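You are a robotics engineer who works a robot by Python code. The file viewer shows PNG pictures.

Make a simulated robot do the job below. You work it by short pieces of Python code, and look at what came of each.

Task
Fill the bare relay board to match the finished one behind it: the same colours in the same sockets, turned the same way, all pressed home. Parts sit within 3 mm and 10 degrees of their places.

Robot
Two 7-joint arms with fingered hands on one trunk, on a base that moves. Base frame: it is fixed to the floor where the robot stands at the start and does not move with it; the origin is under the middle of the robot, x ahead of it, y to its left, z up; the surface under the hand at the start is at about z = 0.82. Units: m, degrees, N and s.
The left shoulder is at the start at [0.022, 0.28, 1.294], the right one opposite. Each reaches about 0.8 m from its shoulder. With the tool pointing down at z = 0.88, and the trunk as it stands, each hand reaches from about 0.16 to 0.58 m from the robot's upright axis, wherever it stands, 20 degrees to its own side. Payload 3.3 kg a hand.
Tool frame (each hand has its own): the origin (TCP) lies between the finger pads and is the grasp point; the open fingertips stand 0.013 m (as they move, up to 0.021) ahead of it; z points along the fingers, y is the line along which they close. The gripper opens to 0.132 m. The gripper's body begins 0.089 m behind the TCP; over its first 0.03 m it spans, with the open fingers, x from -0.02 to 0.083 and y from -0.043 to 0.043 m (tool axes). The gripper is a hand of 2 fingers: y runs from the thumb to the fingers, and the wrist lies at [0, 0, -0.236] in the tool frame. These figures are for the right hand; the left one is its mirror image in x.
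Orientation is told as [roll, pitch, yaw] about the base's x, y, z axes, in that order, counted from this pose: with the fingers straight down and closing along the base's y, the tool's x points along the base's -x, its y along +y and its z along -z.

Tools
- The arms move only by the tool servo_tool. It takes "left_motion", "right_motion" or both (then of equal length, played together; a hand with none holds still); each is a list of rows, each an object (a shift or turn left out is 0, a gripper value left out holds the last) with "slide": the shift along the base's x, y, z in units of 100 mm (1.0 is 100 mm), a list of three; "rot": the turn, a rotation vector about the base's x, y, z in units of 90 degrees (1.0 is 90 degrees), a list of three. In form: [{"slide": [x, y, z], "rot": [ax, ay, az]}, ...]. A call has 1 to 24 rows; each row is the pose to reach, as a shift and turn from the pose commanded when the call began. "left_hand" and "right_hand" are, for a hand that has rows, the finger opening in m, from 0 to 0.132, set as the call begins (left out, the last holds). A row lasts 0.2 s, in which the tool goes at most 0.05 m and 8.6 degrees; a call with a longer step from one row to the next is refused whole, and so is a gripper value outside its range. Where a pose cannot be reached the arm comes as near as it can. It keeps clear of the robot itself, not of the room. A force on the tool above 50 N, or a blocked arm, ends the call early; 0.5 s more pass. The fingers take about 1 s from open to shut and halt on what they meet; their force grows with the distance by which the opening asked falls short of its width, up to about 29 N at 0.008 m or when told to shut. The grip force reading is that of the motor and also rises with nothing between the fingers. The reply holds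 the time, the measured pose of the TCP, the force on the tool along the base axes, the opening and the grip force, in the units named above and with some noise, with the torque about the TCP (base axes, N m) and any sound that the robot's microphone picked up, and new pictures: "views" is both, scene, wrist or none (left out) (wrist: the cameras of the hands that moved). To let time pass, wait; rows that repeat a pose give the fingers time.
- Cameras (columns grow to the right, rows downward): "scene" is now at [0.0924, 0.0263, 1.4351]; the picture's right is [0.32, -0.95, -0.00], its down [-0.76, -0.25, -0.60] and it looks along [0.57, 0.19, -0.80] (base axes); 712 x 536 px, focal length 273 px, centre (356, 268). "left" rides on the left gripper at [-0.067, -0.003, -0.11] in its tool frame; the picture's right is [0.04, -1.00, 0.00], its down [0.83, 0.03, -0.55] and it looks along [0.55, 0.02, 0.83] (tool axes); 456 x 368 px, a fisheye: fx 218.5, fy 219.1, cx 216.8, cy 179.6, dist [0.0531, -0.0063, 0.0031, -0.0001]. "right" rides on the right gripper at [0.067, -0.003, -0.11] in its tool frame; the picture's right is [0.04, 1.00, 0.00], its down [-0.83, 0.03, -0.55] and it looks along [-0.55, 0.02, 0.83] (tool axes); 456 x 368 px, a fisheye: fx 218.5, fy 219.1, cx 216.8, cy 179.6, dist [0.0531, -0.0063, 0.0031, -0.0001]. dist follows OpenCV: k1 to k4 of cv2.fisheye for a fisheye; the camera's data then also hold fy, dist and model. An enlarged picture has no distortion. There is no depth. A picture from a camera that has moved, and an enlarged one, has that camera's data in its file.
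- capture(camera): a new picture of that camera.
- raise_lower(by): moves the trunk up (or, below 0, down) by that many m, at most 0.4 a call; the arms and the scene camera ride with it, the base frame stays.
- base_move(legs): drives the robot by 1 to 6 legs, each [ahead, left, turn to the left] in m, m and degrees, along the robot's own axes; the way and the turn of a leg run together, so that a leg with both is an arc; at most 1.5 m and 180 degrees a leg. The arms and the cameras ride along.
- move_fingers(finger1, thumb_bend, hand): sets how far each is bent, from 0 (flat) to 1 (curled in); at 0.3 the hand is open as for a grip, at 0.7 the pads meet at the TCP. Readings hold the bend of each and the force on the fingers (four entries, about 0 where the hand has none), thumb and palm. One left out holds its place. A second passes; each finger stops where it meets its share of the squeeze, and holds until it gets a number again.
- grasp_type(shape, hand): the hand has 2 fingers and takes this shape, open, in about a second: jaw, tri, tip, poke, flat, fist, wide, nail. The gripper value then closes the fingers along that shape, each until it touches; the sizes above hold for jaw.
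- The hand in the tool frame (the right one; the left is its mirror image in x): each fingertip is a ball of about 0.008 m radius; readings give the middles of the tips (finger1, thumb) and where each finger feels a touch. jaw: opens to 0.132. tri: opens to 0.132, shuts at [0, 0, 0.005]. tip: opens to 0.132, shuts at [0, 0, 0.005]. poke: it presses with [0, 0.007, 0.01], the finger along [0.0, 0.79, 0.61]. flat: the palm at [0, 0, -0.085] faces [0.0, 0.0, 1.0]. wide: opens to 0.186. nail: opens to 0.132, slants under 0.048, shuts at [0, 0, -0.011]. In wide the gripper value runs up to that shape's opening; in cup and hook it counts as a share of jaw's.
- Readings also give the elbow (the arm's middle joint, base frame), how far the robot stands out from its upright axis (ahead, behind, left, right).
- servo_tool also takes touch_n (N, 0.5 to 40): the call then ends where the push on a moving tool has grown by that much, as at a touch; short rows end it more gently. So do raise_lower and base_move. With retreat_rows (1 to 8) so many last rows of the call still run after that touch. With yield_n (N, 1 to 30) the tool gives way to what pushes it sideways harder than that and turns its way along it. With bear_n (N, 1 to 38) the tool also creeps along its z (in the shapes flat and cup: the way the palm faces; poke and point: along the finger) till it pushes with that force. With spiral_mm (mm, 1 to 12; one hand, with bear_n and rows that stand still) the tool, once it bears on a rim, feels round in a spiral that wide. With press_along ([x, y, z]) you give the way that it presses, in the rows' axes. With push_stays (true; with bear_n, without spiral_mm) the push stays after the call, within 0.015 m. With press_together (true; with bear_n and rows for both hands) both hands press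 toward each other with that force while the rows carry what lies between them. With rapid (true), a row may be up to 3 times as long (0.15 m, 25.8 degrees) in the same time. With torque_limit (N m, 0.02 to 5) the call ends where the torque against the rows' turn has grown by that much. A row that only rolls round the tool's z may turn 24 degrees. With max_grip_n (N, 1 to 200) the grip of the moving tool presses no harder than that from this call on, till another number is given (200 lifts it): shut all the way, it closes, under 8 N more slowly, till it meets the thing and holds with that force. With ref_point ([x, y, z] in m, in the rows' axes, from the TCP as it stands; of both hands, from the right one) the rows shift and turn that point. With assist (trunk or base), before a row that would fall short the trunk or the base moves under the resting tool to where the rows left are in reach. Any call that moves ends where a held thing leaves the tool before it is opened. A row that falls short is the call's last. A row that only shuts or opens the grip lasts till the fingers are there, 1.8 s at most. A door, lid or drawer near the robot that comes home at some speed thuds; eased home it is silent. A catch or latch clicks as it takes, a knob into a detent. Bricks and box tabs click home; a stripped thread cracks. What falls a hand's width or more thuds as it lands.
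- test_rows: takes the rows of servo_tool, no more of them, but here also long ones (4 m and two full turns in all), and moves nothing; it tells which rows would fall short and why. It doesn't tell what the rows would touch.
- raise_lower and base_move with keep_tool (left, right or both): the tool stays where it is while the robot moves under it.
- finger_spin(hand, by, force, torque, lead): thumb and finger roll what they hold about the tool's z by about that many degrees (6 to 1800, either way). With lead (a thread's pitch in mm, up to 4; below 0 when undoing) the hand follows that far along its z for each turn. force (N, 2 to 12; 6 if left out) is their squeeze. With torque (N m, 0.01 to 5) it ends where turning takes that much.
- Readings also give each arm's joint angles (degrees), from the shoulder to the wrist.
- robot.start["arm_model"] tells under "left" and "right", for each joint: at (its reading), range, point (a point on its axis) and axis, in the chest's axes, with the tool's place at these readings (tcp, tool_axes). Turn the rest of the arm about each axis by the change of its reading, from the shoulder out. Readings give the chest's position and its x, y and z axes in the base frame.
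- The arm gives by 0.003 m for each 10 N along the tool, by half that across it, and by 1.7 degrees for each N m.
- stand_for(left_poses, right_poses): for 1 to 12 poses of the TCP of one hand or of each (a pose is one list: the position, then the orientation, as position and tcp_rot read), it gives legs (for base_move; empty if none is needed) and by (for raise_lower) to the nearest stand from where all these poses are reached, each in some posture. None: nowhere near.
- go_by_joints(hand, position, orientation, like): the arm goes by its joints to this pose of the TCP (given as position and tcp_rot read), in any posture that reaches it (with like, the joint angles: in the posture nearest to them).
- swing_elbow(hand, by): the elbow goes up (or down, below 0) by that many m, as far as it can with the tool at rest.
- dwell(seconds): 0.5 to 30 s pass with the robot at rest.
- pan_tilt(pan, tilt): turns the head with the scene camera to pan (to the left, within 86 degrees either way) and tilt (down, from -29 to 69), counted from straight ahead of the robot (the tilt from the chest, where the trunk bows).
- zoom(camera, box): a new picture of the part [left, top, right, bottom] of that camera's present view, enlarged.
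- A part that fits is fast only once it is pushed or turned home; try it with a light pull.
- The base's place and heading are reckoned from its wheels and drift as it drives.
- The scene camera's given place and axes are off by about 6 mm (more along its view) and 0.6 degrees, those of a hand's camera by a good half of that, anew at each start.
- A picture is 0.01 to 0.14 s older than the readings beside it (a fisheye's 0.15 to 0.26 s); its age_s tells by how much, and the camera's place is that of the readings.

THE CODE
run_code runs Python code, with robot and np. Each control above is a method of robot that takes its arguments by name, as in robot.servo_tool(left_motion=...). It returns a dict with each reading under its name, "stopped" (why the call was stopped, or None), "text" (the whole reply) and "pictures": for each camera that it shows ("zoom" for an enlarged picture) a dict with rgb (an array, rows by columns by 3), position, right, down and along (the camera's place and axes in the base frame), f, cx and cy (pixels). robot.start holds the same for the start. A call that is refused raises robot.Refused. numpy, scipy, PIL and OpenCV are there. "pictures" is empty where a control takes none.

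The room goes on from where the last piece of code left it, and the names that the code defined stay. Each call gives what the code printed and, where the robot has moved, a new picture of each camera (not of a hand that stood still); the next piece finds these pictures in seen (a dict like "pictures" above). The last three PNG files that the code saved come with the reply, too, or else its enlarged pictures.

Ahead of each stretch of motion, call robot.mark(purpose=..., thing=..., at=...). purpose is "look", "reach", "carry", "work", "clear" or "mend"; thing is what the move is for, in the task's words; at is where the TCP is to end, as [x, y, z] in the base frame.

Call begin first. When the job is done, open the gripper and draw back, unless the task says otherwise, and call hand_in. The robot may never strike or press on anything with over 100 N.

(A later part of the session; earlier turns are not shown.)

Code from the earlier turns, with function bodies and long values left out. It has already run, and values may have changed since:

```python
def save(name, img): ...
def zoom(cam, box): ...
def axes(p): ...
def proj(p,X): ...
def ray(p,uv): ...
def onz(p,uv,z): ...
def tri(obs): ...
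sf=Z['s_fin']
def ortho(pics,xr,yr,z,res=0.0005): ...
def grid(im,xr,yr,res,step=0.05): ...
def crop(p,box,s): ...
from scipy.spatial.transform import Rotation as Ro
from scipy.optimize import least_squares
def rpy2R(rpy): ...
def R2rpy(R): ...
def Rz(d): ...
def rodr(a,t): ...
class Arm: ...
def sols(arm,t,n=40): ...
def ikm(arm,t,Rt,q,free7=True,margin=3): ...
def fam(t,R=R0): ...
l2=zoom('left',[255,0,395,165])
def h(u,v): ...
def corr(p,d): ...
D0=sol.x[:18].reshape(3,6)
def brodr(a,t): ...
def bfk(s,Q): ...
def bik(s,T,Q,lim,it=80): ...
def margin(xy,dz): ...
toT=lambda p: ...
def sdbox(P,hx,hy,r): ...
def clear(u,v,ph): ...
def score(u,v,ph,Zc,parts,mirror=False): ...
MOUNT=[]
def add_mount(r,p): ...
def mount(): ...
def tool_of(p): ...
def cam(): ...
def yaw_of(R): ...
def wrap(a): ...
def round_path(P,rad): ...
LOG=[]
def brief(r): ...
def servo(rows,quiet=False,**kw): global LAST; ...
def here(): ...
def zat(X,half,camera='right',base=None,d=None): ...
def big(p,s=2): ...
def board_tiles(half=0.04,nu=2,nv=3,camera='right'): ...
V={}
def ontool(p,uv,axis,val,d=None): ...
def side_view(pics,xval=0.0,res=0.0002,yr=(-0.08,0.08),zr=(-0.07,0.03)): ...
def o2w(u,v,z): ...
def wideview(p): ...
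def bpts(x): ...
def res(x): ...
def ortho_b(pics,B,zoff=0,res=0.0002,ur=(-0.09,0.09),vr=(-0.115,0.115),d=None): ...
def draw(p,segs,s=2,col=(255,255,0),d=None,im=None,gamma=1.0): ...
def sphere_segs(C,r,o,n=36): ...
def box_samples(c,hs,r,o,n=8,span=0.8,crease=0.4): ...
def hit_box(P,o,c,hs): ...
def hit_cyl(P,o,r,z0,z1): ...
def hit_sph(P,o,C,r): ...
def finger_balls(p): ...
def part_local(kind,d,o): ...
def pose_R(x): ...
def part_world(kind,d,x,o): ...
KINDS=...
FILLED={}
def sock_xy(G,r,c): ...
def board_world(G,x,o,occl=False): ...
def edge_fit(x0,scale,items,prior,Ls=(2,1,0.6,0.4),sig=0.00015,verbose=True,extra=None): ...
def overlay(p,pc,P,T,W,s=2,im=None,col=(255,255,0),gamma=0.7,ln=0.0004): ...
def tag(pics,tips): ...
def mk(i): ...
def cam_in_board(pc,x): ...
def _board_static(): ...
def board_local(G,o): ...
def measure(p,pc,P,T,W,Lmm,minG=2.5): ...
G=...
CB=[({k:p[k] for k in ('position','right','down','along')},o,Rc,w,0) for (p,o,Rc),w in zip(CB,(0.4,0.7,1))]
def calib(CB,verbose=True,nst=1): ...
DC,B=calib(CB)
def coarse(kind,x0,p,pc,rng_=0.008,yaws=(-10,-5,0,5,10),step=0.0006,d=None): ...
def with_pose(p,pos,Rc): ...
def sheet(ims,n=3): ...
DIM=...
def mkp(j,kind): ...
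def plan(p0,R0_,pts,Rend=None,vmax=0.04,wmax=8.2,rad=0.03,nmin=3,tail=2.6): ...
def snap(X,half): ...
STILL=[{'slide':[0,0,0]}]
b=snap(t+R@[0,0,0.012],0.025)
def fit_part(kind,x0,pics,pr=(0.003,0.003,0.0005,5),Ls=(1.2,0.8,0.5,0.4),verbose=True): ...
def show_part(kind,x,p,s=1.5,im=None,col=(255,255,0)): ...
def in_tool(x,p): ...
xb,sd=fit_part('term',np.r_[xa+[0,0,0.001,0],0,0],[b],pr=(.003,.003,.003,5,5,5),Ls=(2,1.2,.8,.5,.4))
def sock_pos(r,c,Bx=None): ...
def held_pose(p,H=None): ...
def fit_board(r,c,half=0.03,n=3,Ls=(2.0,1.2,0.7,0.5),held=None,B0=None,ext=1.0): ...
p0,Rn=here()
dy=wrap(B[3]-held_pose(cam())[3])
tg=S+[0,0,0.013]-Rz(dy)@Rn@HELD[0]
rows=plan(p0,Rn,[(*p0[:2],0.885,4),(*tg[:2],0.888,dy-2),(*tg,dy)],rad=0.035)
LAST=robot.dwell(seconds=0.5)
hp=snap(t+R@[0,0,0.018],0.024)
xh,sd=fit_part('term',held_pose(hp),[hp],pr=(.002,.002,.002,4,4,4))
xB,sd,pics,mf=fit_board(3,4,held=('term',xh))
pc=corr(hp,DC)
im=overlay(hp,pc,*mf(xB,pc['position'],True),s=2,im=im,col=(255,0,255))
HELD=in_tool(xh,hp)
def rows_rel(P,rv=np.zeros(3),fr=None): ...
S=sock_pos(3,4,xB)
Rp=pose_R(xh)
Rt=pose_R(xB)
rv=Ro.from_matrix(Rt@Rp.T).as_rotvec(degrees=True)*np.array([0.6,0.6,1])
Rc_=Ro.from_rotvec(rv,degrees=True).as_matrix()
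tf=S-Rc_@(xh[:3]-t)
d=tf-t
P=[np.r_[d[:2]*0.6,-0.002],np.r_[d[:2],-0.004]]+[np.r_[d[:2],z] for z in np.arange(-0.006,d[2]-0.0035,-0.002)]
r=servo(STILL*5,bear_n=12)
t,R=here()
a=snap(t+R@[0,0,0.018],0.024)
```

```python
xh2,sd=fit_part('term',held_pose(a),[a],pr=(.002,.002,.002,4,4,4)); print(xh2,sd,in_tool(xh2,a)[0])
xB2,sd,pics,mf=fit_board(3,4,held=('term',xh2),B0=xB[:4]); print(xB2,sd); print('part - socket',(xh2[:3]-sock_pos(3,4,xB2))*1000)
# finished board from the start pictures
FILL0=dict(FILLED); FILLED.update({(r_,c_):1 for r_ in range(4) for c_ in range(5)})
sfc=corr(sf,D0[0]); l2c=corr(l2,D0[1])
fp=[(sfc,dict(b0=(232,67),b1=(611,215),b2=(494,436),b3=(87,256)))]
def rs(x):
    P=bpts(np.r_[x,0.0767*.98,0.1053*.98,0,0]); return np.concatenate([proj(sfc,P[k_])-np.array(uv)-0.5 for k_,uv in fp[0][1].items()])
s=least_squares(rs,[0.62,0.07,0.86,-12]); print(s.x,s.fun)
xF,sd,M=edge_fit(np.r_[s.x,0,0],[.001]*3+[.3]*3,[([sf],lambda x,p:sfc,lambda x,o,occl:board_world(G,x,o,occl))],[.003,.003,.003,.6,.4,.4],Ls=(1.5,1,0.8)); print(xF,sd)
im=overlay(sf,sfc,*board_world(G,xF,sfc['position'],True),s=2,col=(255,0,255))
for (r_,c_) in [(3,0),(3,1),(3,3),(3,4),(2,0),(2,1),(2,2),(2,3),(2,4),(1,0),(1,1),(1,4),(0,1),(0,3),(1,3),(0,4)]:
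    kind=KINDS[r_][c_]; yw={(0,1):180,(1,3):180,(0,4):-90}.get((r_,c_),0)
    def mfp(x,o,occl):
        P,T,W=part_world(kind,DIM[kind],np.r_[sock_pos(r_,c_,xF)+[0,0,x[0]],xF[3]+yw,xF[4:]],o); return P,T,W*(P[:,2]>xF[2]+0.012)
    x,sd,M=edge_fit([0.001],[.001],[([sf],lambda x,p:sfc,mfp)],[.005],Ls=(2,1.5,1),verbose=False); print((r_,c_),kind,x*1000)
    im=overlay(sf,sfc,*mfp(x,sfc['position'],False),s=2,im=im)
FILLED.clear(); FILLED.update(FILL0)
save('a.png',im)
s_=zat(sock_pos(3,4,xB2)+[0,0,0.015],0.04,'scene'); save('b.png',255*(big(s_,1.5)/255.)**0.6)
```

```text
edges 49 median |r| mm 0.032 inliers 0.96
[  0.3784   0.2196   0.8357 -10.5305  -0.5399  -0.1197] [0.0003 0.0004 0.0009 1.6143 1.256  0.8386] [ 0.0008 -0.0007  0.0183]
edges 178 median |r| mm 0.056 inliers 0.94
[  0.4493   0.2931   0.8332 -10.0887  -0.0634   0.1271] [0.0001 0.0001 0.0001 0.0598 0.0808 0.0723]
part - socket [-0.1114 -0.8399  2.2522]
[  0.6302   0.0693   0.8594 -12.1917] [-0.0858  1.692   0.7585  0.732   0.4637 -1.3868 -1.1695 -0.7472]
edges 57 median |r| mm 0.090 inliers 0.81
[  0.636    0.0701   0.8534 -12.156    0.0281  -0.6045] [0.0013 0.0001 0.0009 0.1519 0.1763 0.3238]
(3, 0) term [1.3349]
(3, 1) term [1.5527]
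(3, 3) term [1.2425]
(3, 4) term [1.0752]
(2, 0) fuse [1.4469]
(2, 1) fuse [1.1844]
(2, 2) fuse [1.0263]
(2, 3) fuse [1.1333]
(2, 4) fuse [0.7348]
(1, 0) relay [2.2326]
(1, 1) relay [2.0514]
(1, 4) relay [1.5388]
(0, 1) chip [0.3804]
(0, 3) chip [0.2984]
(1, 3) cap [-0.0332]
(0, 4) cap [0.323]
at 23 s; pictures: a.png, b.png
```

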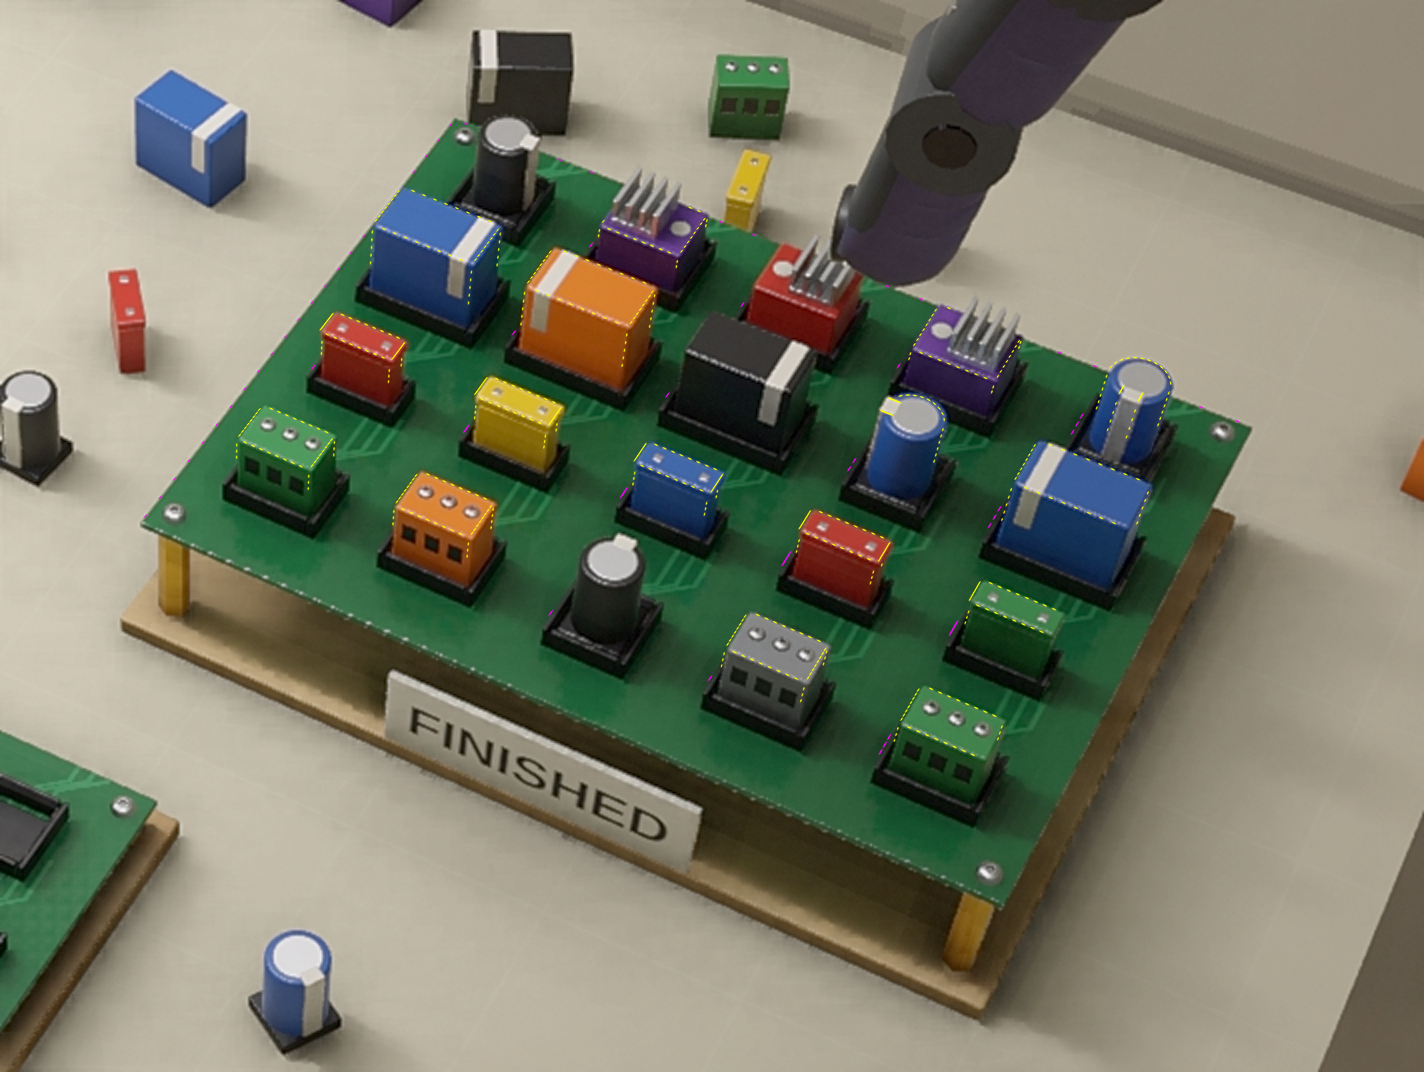

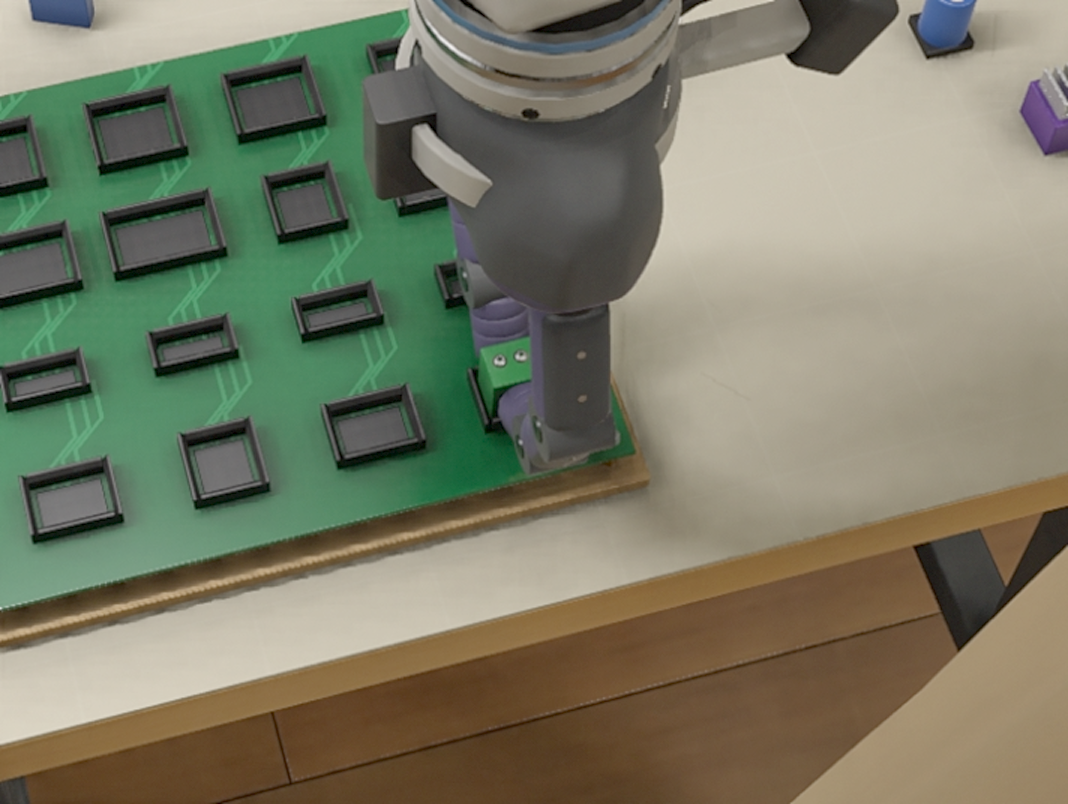

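```python
LAST=robot.dwell(seconds=0.5); brief(LAST); print((here()[0]-tf)*1000,LAST['right_fingertips'],LAST.get('right_touch'),LAST['right_finger forces'])
Fz=LAST['right_ft_force'][2]; up=max(0,Fz)*0.0003+0.0011
r=servo(rows_rel([[0,0,up*0.6],[0,0,up],[0,0,up],[0,0,up]])); t,R=here(); print(up,(t-tf)*1000,r['right_fingertips'],r.get('right_touch'),r['right_finger forces'])
a2=snap(t+R@[0,0,0.018],0.024); save('a.png',show_part('term',held_pose(a2),a2,2))
```

```text
t 23.1 pos [0.3795, 0.2196, 0.8535] rot [1.5, 0.0, 79.8] F [-0.6, -3.6, 11.4] open 0.009 grip 29.7 q [82.0, 56.4, -118.1, 123.2, -61.6, -21.0, 6.9] | stopped: None
[-0.2092 -0.4708  2.3639] [[0.0, 0.0111, 0.0041], [0.0, -0.0114, 0.004]] [[-0.0007, 0.0085, 0.0064], [0.0002, -0.0058, 0.0029]] [40.1, 0.0, 0.1, 0.0, 30.9, 0.0]
t 24.0 pos [0.3796, 0.2194, 0.8539] rot [1.5, -0.1, 79.7] F [-0.5, -1.0, -0.2] open 0.009 grip 29.0 q [82.0, 56.5, -118.0, 123.6, -61.8, -21.3, 7.3] | stopped: None
   > right joints allow a turn about the tool's z of: [160.0, -180.0]
0.00452 [-0.1867 -0.0904  1.4361] [[0.0, 0.0111, 0.0041], [0.0, -0.0114, 0.004]] [[0.001, 0.0073, 0.0048], [0.0, -0.0055, 0.0035]] [32.4, 0.1, 0.0, 0.1, 28.6, 0.0]
at 24 s; pictures: scene, a.png
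```

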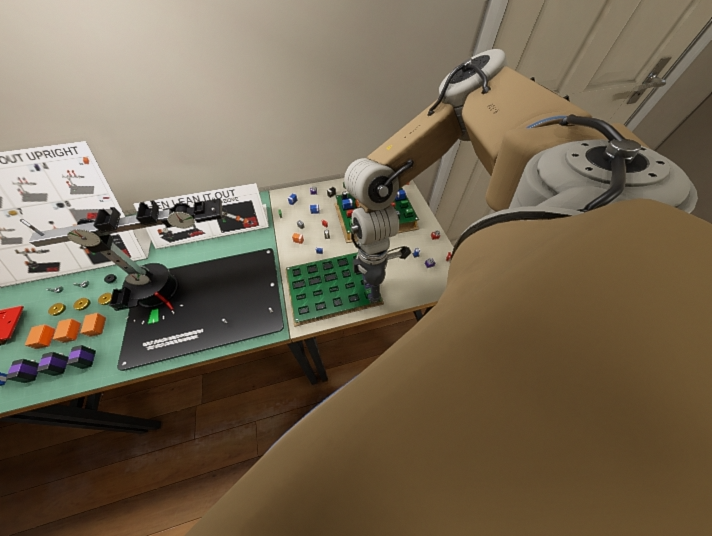

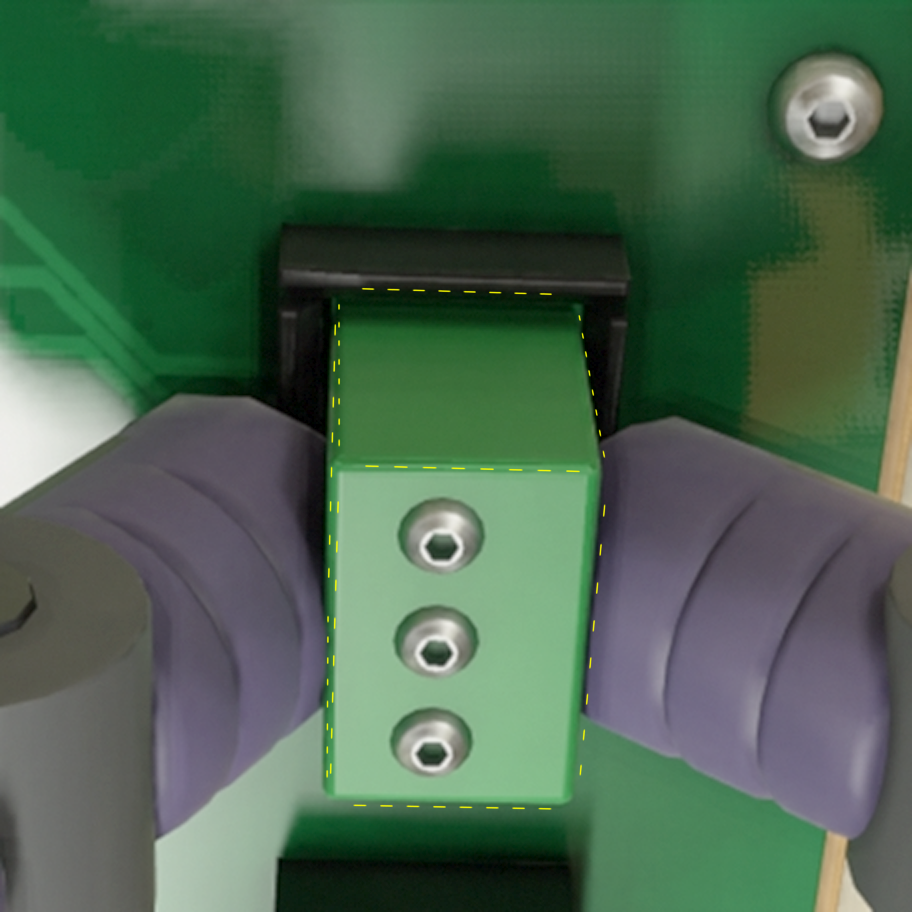

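```python
r=servo(rows_rel([[0,0,0.0013]]*3)); t,R=here(); print((t-tf)*1000,r['right_fingertips'],r.get('right_touch'),r['right_finger forces'])
a3=snap(t+R@[0,0,0.018],0.024); save('a.png',show_part('term',held_pose(a3),a3,2))
xh3,sd=fit_part('term',held_pose(a3),[a3],pr=(.002,.002,.002,4,4,4)); print(xh3,sd,in_tool(xh3,a3)[0])
xB3,sd,pics,mf=fit_board(3,4,held=('term',xh3),B0=xB[:4]); print(xB3,sd); print('part - socket',(xh3[:3]-sock_pos(3,4,xB3))*1000, 'tool - socket',(t-sock_pos(3,4,xB3))*1000)
```

```text
t 24.7 pos [0.3797, 0.2201, 0.8547] rot [1.4, 0.0, 79.7] F [-0.4, -0.2, -0.3] open 0.0088 grip 29.0 q [82.3, 56.6, -117.9, 123.8, -62.0, -21.2, 7.5] | stopped: None
   > right joints allow a turn about the tool's z of: [160.0, -180.0]
   > heard: pop
[ 0.5744 -0.9335  4.0691] [[0.0, 0.0111, 0.0041], [0.0, -0.0114, 0.004]] [[0.0006, 0.0069, 0.0058], [0.0002, -0.0056, 0.0044]] [29.1, 0.0, 0.1, 0.0, 28.2, 0.0]
edges 47 median |r| mm 0.076 inliers 0.94
[  0.3788   0.218    0.8381 -10.4591  -4.0543   0.4634] [0.0004 0.0005 0.0008 1.7684 1.366  1.0141] [ 0.002  -0.0005  0.0176]
edges 172 median |r| mm 0.053 inliers 0.92
[  0.4499   0.2926   0.8333 -10.1089  -0.0485   0.1224] [0.0001 0.0001 0.0001 0.0612 0.0841 0.0736]
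part - socket [-0.2723 -1.9265  4.5533] tool - socket [ 0.0578  0.0241 22.2124]
at 25 s; pictures: scene, a.png
```

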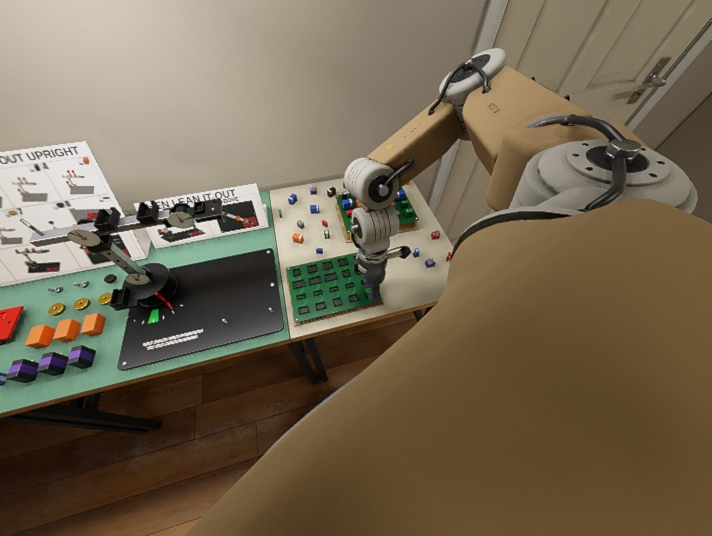

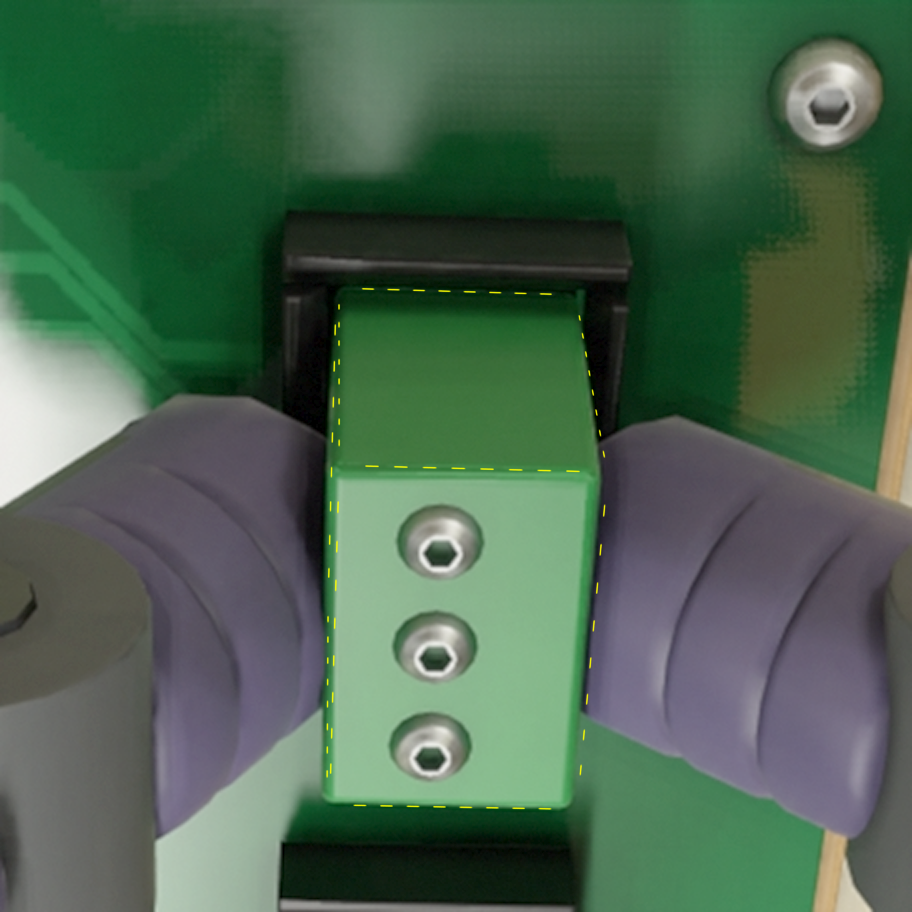

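```python
sp=board_tiles(0.05,1,2,'scene'); t,R=here(); s_=zat(sock_pos(3,4,xB3)+[0,0,0.015],0.03,'scene')
DS=D0[0]
def scene_board(pics,B0,Ls=(4,2.5,1.5,1,0.7),mask=None):
    def mf(x,o,occl):
        P,T,W=board_world(G,x,o,occl)
        if occl and mask is not None: W=W*~hit_sph(P,o,mask,0.05)
        return P,T,W
    x,sd,M=edge_fit(np.r_[B0[:4],0,0],[.001]*3+[.3]*3,[(pics,lambda x,p:corr(p,DS),mf)],[.006,.006,.006,.8,.5,.5],Ls=Ls); return x,sd,mf
mask=[t+[0,0,z] for z in np.arange(0.03,0.3,0.02)]
xS,sd,mfS=scene_board(sp,xB3,mask=mask); print(xS,sd)
pcs=corr(s_,DS)
def reexpress(x,Bfrom,Bto):
    Rf,Rt=pose_R(Bfrom),pose_R(Bto); Rp=Rt@Rf.T@pose_R(x); yaw=np.degrees(np.arctan2(Rp[1,0],Rp[0,0])); v=Ro.from_matrix(Rz(yaw).T@Rp).as_rotvec(degrees=True)
    return np.r_[Bto[:3]+Rt@Rf.T@(x[:3]-Bfrom[:3]),yaw,v[:2]]
xp=held_pose(a3); oc=corr(a3,DC)['position']; v_=(xp[:3]-oc)/np.linalg.norm(xp[:3]-oc)
ims=[]
for dd in (0,0.0022):
    x_=xp.copy(); x_[:3]+=v_*dd; x_=reexpress(x_,xB3,xS)
    im=overlay(s_,pcs,*part_world('term',DIM['term'] if dd==0 else [0.013,0.02,0.02],x_,pcs['position']),s=5,ln=0.0004)
    im=overlay(s_,pcs,*board_world(G,xS,pcs['position']),s=5,im=im,col=(255,0,255),ln=0.0004)
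    u=(proj(pcs,x_[:3]+[0,0.01,0.01])*5).astype(int); ims.append(im[u[1]-330:u[1]+330,u[0]-400:u[0]+260])
save('a.png',sheet(ims,2)); save('b.png',sheet([overlay(p,corr(p,DS),*mfS(xS,pcs['position'],True),s=1.3) for p in sp],2))
```

```text
edges 225 median |r| mm 0.099 inliers 0.77
[  0.4591   0.2894   0.8267 -10.3987  -0.1653  -0.9959] [0.0004 0.0001 0.0006 0.0629 0.1275 0.1145]
at 25 s; pictures: a.png, b.png
```

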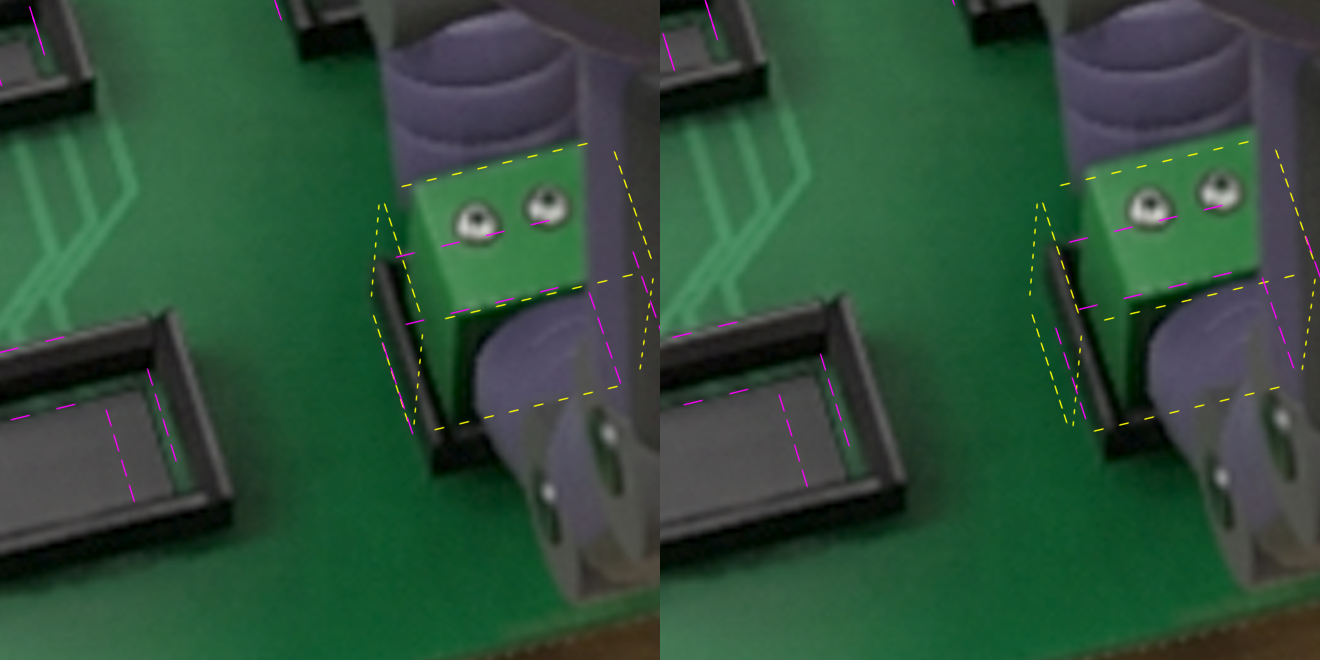

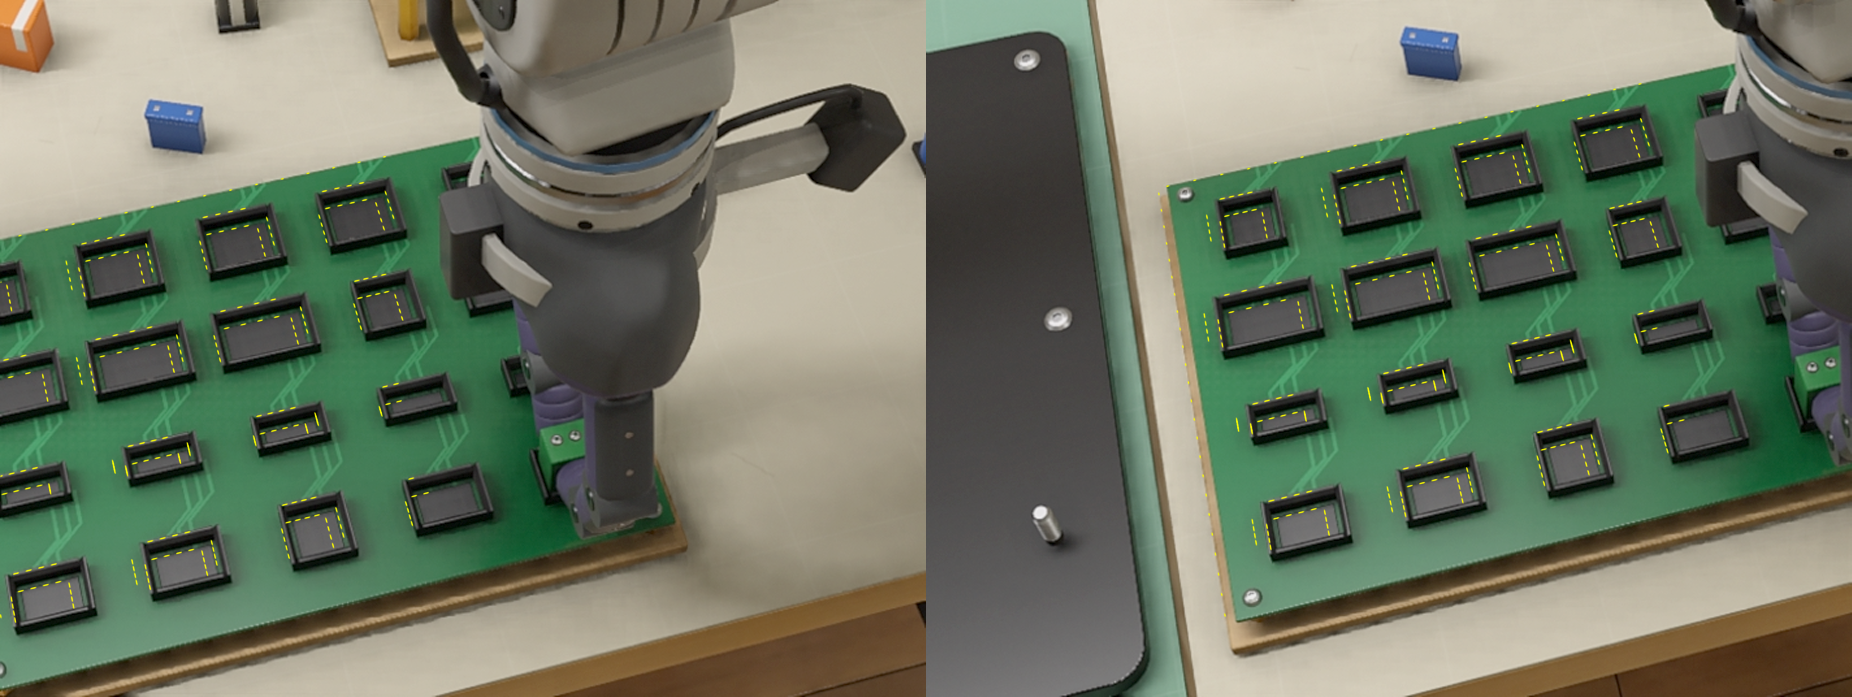

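```python
x0=xS.copy(); x0[:3]+=Rz(-10.4)@[0,-0.003,0]
xS,sd,mfS=scene_board(sp,x0,Ls=(1.5,1.2,1,0.7),mask=mask); print(xS,sd)
ims=[]
for dd in (0,0.0022):
    x_=xp.copy(); x_[:3]+=v_*dd; print((x_[:3]-sock_pos(3,4,xB3))*1000); x_=reexpress(x_,xB3,xS)
    im=overlay(s_,pcs,*part_world('term',DIM['term'] if dd==0 else [0.013,0.02,0.02],x_,pcs['position']),s=5,ln=0.0004)
    im=overlay(s_,pcs,*board_world(G,xS,pcs['position']),s=5,im=im,col=(255,0,255),ln=0.0004)
    u=(proj(pcs,sock_pos(3,4,xS)+[0,0.01,0.012])*5).astype(int); ims.append(im[u[1]-330:u[1]+330,u[0]-400:u[0]+260])
save('a.png',sheet(ims,2)); save('b.png',sheet([overlay(p,corr(p,DS),*mfS(xS,pcs['position'],True),s=1.3) for p in sp],2))
```

```text
edges 279 median |r| mm 0.117 inliers 0.80
[  0.457    0.2865   0.8292 -10.3254  -0.0201  -0.6534] [0.0003 0.0001 0.0005 0.0518 0.1158 0.112 ]
[-0.0126 -0.0752  3.4663]
[0.0814 0.961  1.5279]
at 25 s; pictures: a.png, b.png
```

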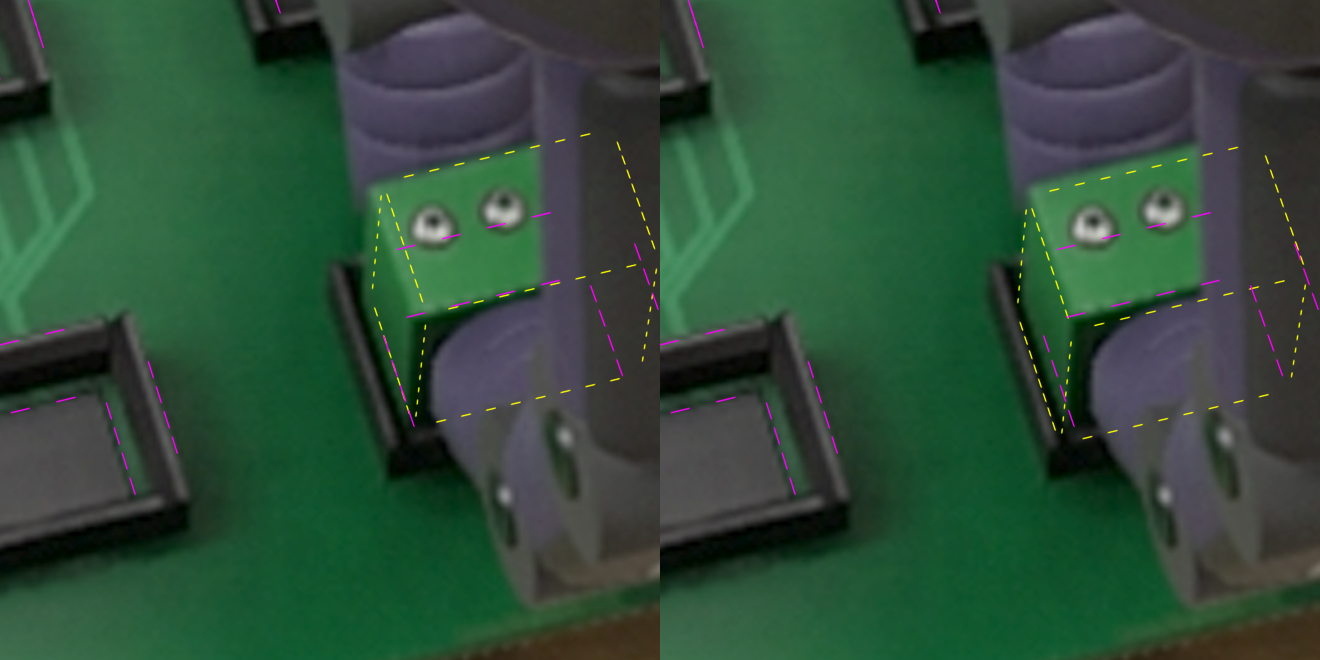

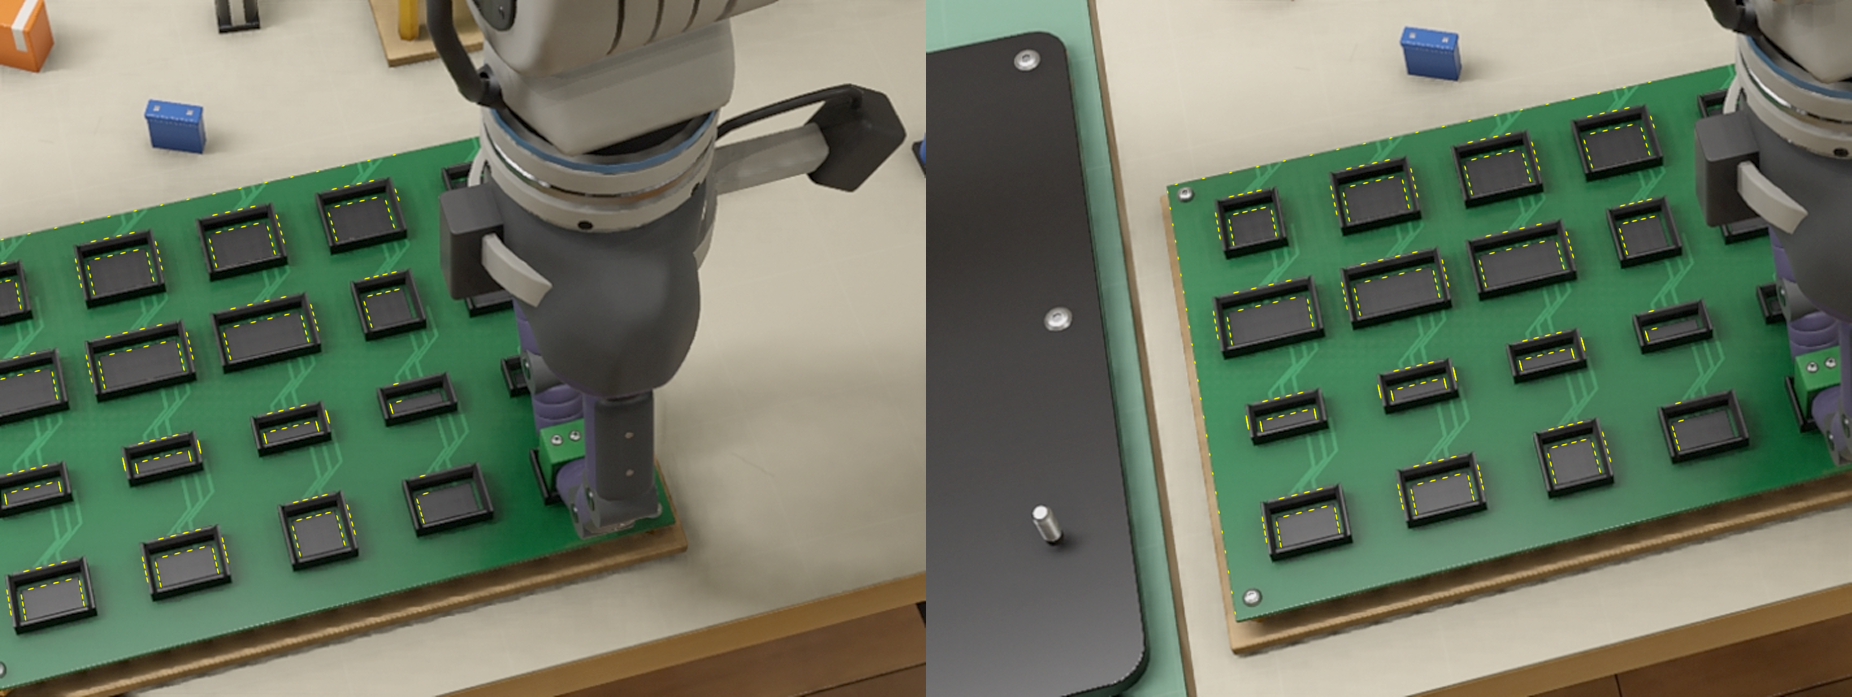

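```python
print(np.array([m[0] for m in MOUNT]).round(4))
MT=np.array([0.067,-0.003,-0.110]); MR=mount()[1]
def repose(p,tcp):
    if p is None: return None
    R=axes(p).T@MR.T; p['position']=np.asarray(tcp,float)+R@MT; return p
def cam(): return repose(robot.capture(camera='right')['pictures']['right'],LAST['right_position'])
_zoom=zoom
def zoom(cam_,box):
    p=robot.zoom(camera=cam_,box=[float(b) for b in box])['pictures']['zoom']
    return repose(p,LAST['right_position']) if cam_=='right' else p
def zat(X,half,camera='right',base=None,d=None):
    b=base if base is not None else (cam() if camera=='right' else robot.capture(camera=camera)['pictures'][camera])
    bc_=corr(b,d if d is not None else (DC if camera=='right' else DS))
    uv=proj(bc_,X); s=max(half/np.linalg.norm(np.asarray(X)-b['position'])*b['f'],30 if camera=='right' else 44)
    H,W=b['rgb'].shape[:2]; box=[max(0,uv[0]-s),max(0,uv[1]-s),min(W,uv[0]+s),min(H,uv[1]+s)]
    if box[2]-box[0]<8 or box[3]-box[1]<8: return None
    return zoom(camera,box)
def servo(rows,quiet=False,**kw):
    global LAST
    r=robot.servo_tool(right_motion=rows,**kw); LAST=r; LOG.append((r,None))
    if not quiet: brief(r)
    return r
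def brief(r):
    print('t',r['time'],'pos',r['right_position'],'rot',r['right_tcp_rot'],'F',r['right_ft_force'],'open',r['right_opening'],'fing',[r['right_finger forces'][i] for i in (0,4)],'q',[int(q) for q in r['right_joint angles']])
    known=('time','left_','right_','trunk travel','robot x','stands out','chest ','head pan','right joints allow')
    for l in r['text'].split('\n'):
        if not l.startswith(known): print('   >',l)
pose4=lambda p:{k_:np.array(p[k_]) for k_ in ('position','right','down','along')}
CB.append((pose4(a),)+cam_in_board(corr(a,DC),xB2)+(0.7,0)); CB.append((pose4(a3),)+cam_in_board(corr(a3,DC),xB3)+(0.7,0))
reads=[(0.4057,0.5534,1.1587),LOG[0][0]['right_position'],(0.347,0.0483,0.8853),(0.3801,0.2178,0.8646),(0.3795,0.2196,0.8535),(0.3797,0.2201,0.8547)]
for c_,rd in zip(CB,reads): repose(c_[0],rd)
def calib(CB,verbose=True,nst=1):
    def rs(x):
        d=x[:6]; r=list(d/np.array([.0025,.0025,.006]+[np.radians(.3)]*3))
        c=corr(dict(position=MT,right=MR[:,0],down=MR[:,1],along=MR[:,2]),d); v=axes(c)@(np.array([0,0,0.005])-c['position']); v0=MR.T@(np.array([0,0,0.005])-MT)
        r+=[(v[0]-v0[0]+0.0003)/0.0003,(v[1]-v0[1]-0.0005)/0.001]
        for p,o,Rc,w,st in CB:
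            Bx=x[6+4*st:10+4*st]; c=corr(p,d); Rw=axes(c).T@Rc.T; t,R=tool_of(p); 
            r+=list(Ro.from_matrix(Rw@Rz(Bx[3]).T).as_rotvec(degrees=True)/0.1*w)
            q=Rw.T@(t-[0,0,0.03]-c['position'])+o
            r+=list((Bx[:3]+Rz(Bx[3])@q-(t-[0,0,0.03]))/0.0007*w)
        return np.array(r)
    s=least_squares(rs,np.r_[np.zeros(6),np.tile([0.455,0.29,0.833,-10.5],nst)],x_scale=np.r_[[.001]*6,np.tile([.001,.001,.001,.1],nst)])
    if verbose: print('mount',s.x[:3]*1000,np.degrees(s.x[3:6]),'+-',np.sqrt(np.diag(np.linalg.inv(s.jac.T@s.jac)))[:3]*1000,'board',s.x[6:]); print((s.fun[8:].reshape(-1,6)*[.1,.1,.1,.7,.7,.7]/np.array([c[3] for c in CB])[:,None]).round(2))
    return s.x[:6],s.x[6:]
DCn,Bn=calib(CB)
ims=[]
for p,tips in ((V['tips_open'][0],robot.start['right_fingertips']),(V['tips_open'][1],robot.start['right_fingertips']),(V['tips30'],LOG[0][0]['right_fingertips']),(a3,LAST['right_fingertips'])):
    t,R=tool_of(p); segs=sum([sphere_segs(t+R@np.array(f),0.008,corr(p,DCn)['position']) for f in tips],[])
    ims.append(draw(p,segs,1.5,(255,255,0),DCn,None,0.6))
save('a.png',sheet(ims,2))
```

```text
[[ 0.0649 -0.0035 -0.1112]
 [ 0.0681 -0.0031 -0.111 ]
 [ 0.0659 -0.0024 -0.1074]
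 [ 0.0668 -0.0032 -0.1088]
 [ 0.0667 -0.003  -0.1089]
 [ 0.0668 -0.0031 -0.1089]
 [ 0.0684 -0.0038 -0.1101]
 [ 0.0684 -0.0038 -0.1101]
 [ 0.0665 -0.0016 -0.1093]
 [ 0.0653 -0.0023 -0.109 ]
 [ 0.0663 -0.0022 -0.1093]
 [ 0.0657 -0.0017 -0.108 ]
 [ 0.0673 -0.0028 -0.1097]]
mount [ 0.4064 -0.2102 -5.352 ] [ 0.1976 -0.0008 -0.2817] +- [0.3128 0.9146 1.5729] board [  0.4502   0.2913   0.8367 -10.1863]
[[ 0.04 -0.16  0.05  0.59 -0.6  -1.81]
 [-0.15 -0.   -0.    0.52 -0.23 -0.02]
 [-0.04  0.04  0.07 -0.    0.38 -0.01]
 [ 0.06  0.12 -0.15 -0.42 -0.2   0.3 ]
 [-0.05  0.05  0.06  0.04  0.26 -0.21]
 [-0.04  0.04  0.04  0.1  -0.2   0.24]]
at 25 s; pictures: a.png
```

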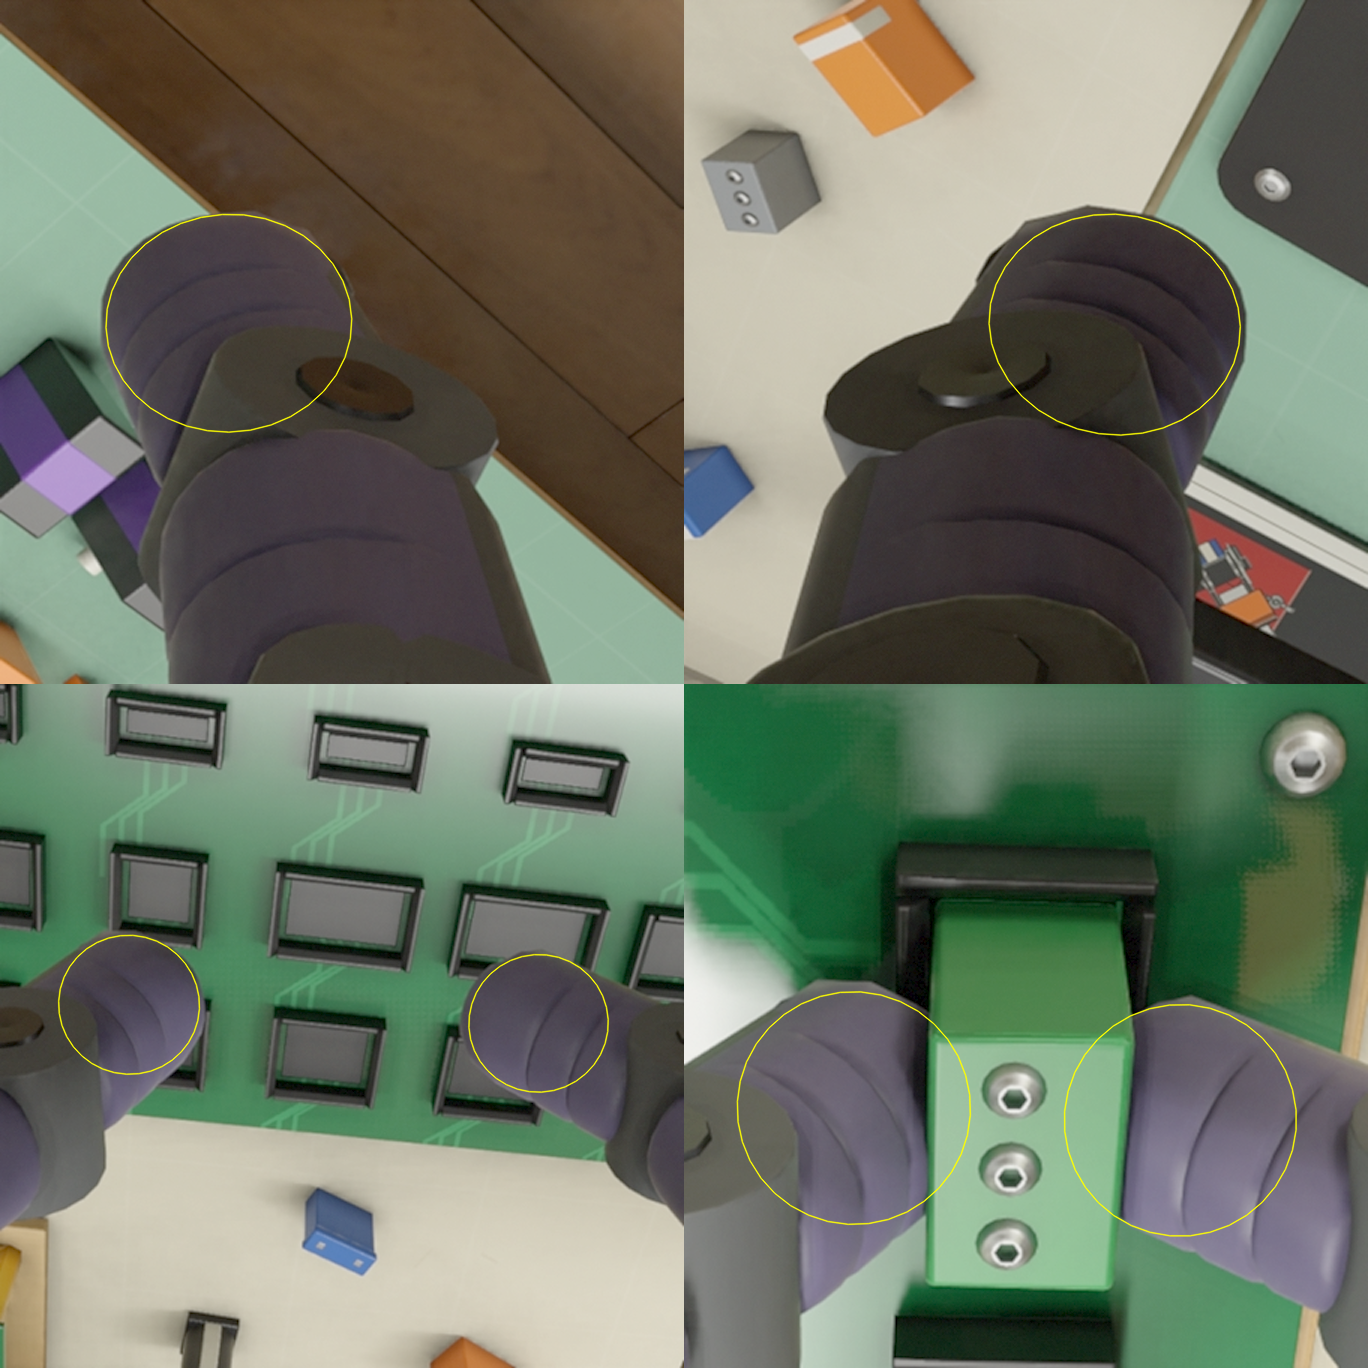

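```python
DC=DCn.copy(); B=Bn.copy()
DIM['term']=[0.01295,0.0200,0.0201]; DIM['chip']=[0.0180,0.0220,0.0161]; DIM['fuse']=[0.0069,0.0190,0.0200,0.00055]; DIM['cap']=[0.0159,0.0159,0.0253,0.00755,0.004,0.0048,0.004,0.0076]; DIM['relay']=[0.016,0.028,0.025]
t,R=here()
robot.mark(purpose='mend',thing='green terminal block',at=list(map(float,t+[0,0,0.007])))
r=servo(rows_rel([[0,0,0.003],[0,0,0.006],[0,0,0.007],[0,0,0.007]]),max_grip_n=12,right_hand=0.0); print(r['right_fingertips'],r.get('right_touch'))
t,R=here(); hp=snap(t+R@[0,0,0.018],0.024)
x0=held_pose(hp); x0[:3]=t+R@[0.0003,-0.0005,0.018]
xh,sd=fit_part('term',x0,[hp],pr=(.002,.002,.002,4,4,4),Ls=(2,1.2,.8,.5,.4)); print(xh,sd,in_tool(xh,hp)[0])
xB,sd,pics,mf=fit_board(3,4,held=('term',xh)); print(xB,sd)
pc=corr(hp,DC); im=show_part('term',xh,hp,2); im=overlay(hp,pc,*mf(xB,pc['position'],True),s=2,im=im,col=(255,0,255)); save('a.png',im)
print('part - socket',(xh[:3]-sock_pos(3,4,xB))*1000,wrap(xh[3]-xB[3]))
```

```text
t 26.0 pos [0.3804, 0.2211, 0.8629] rot [1.4, 0.0, 79.7] F [-1.2, -1.7, 0.2] open 0.0075 fing [12.0, 12.0] q [83, 57, -117, 125, -63, -20, 8]
[[0.0002, 0.0115, 0.0044], [0.0002, -0.0125, 0.0046]] [[0.001, 0.0073, 0.0055], [0.0002, -0.0062, 0.0058]]
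edges 50 median |r| mm 0.039 inliers 0.98
[  0.3801   0.2208   0.8456 -10.4549   0.2393   1.9713] [0.0003 0.0004 0.0008 0.9973 1.2045 0.8607] [ 0.0004 -0.0002  0.0173]
edges 172 median |r| mm 0.052 inliers 0.91
[  0.4505   0.2921   0.8366 -10.2532  -0.0328   0.0513] [0.0001 0.0001 0.0001 0.0628 0.0865 0.0753]
part - socket [0.5688 1.2134 8.8916] -0.20169494052530013
at 26 s; pictures: scene, right, a.png
```

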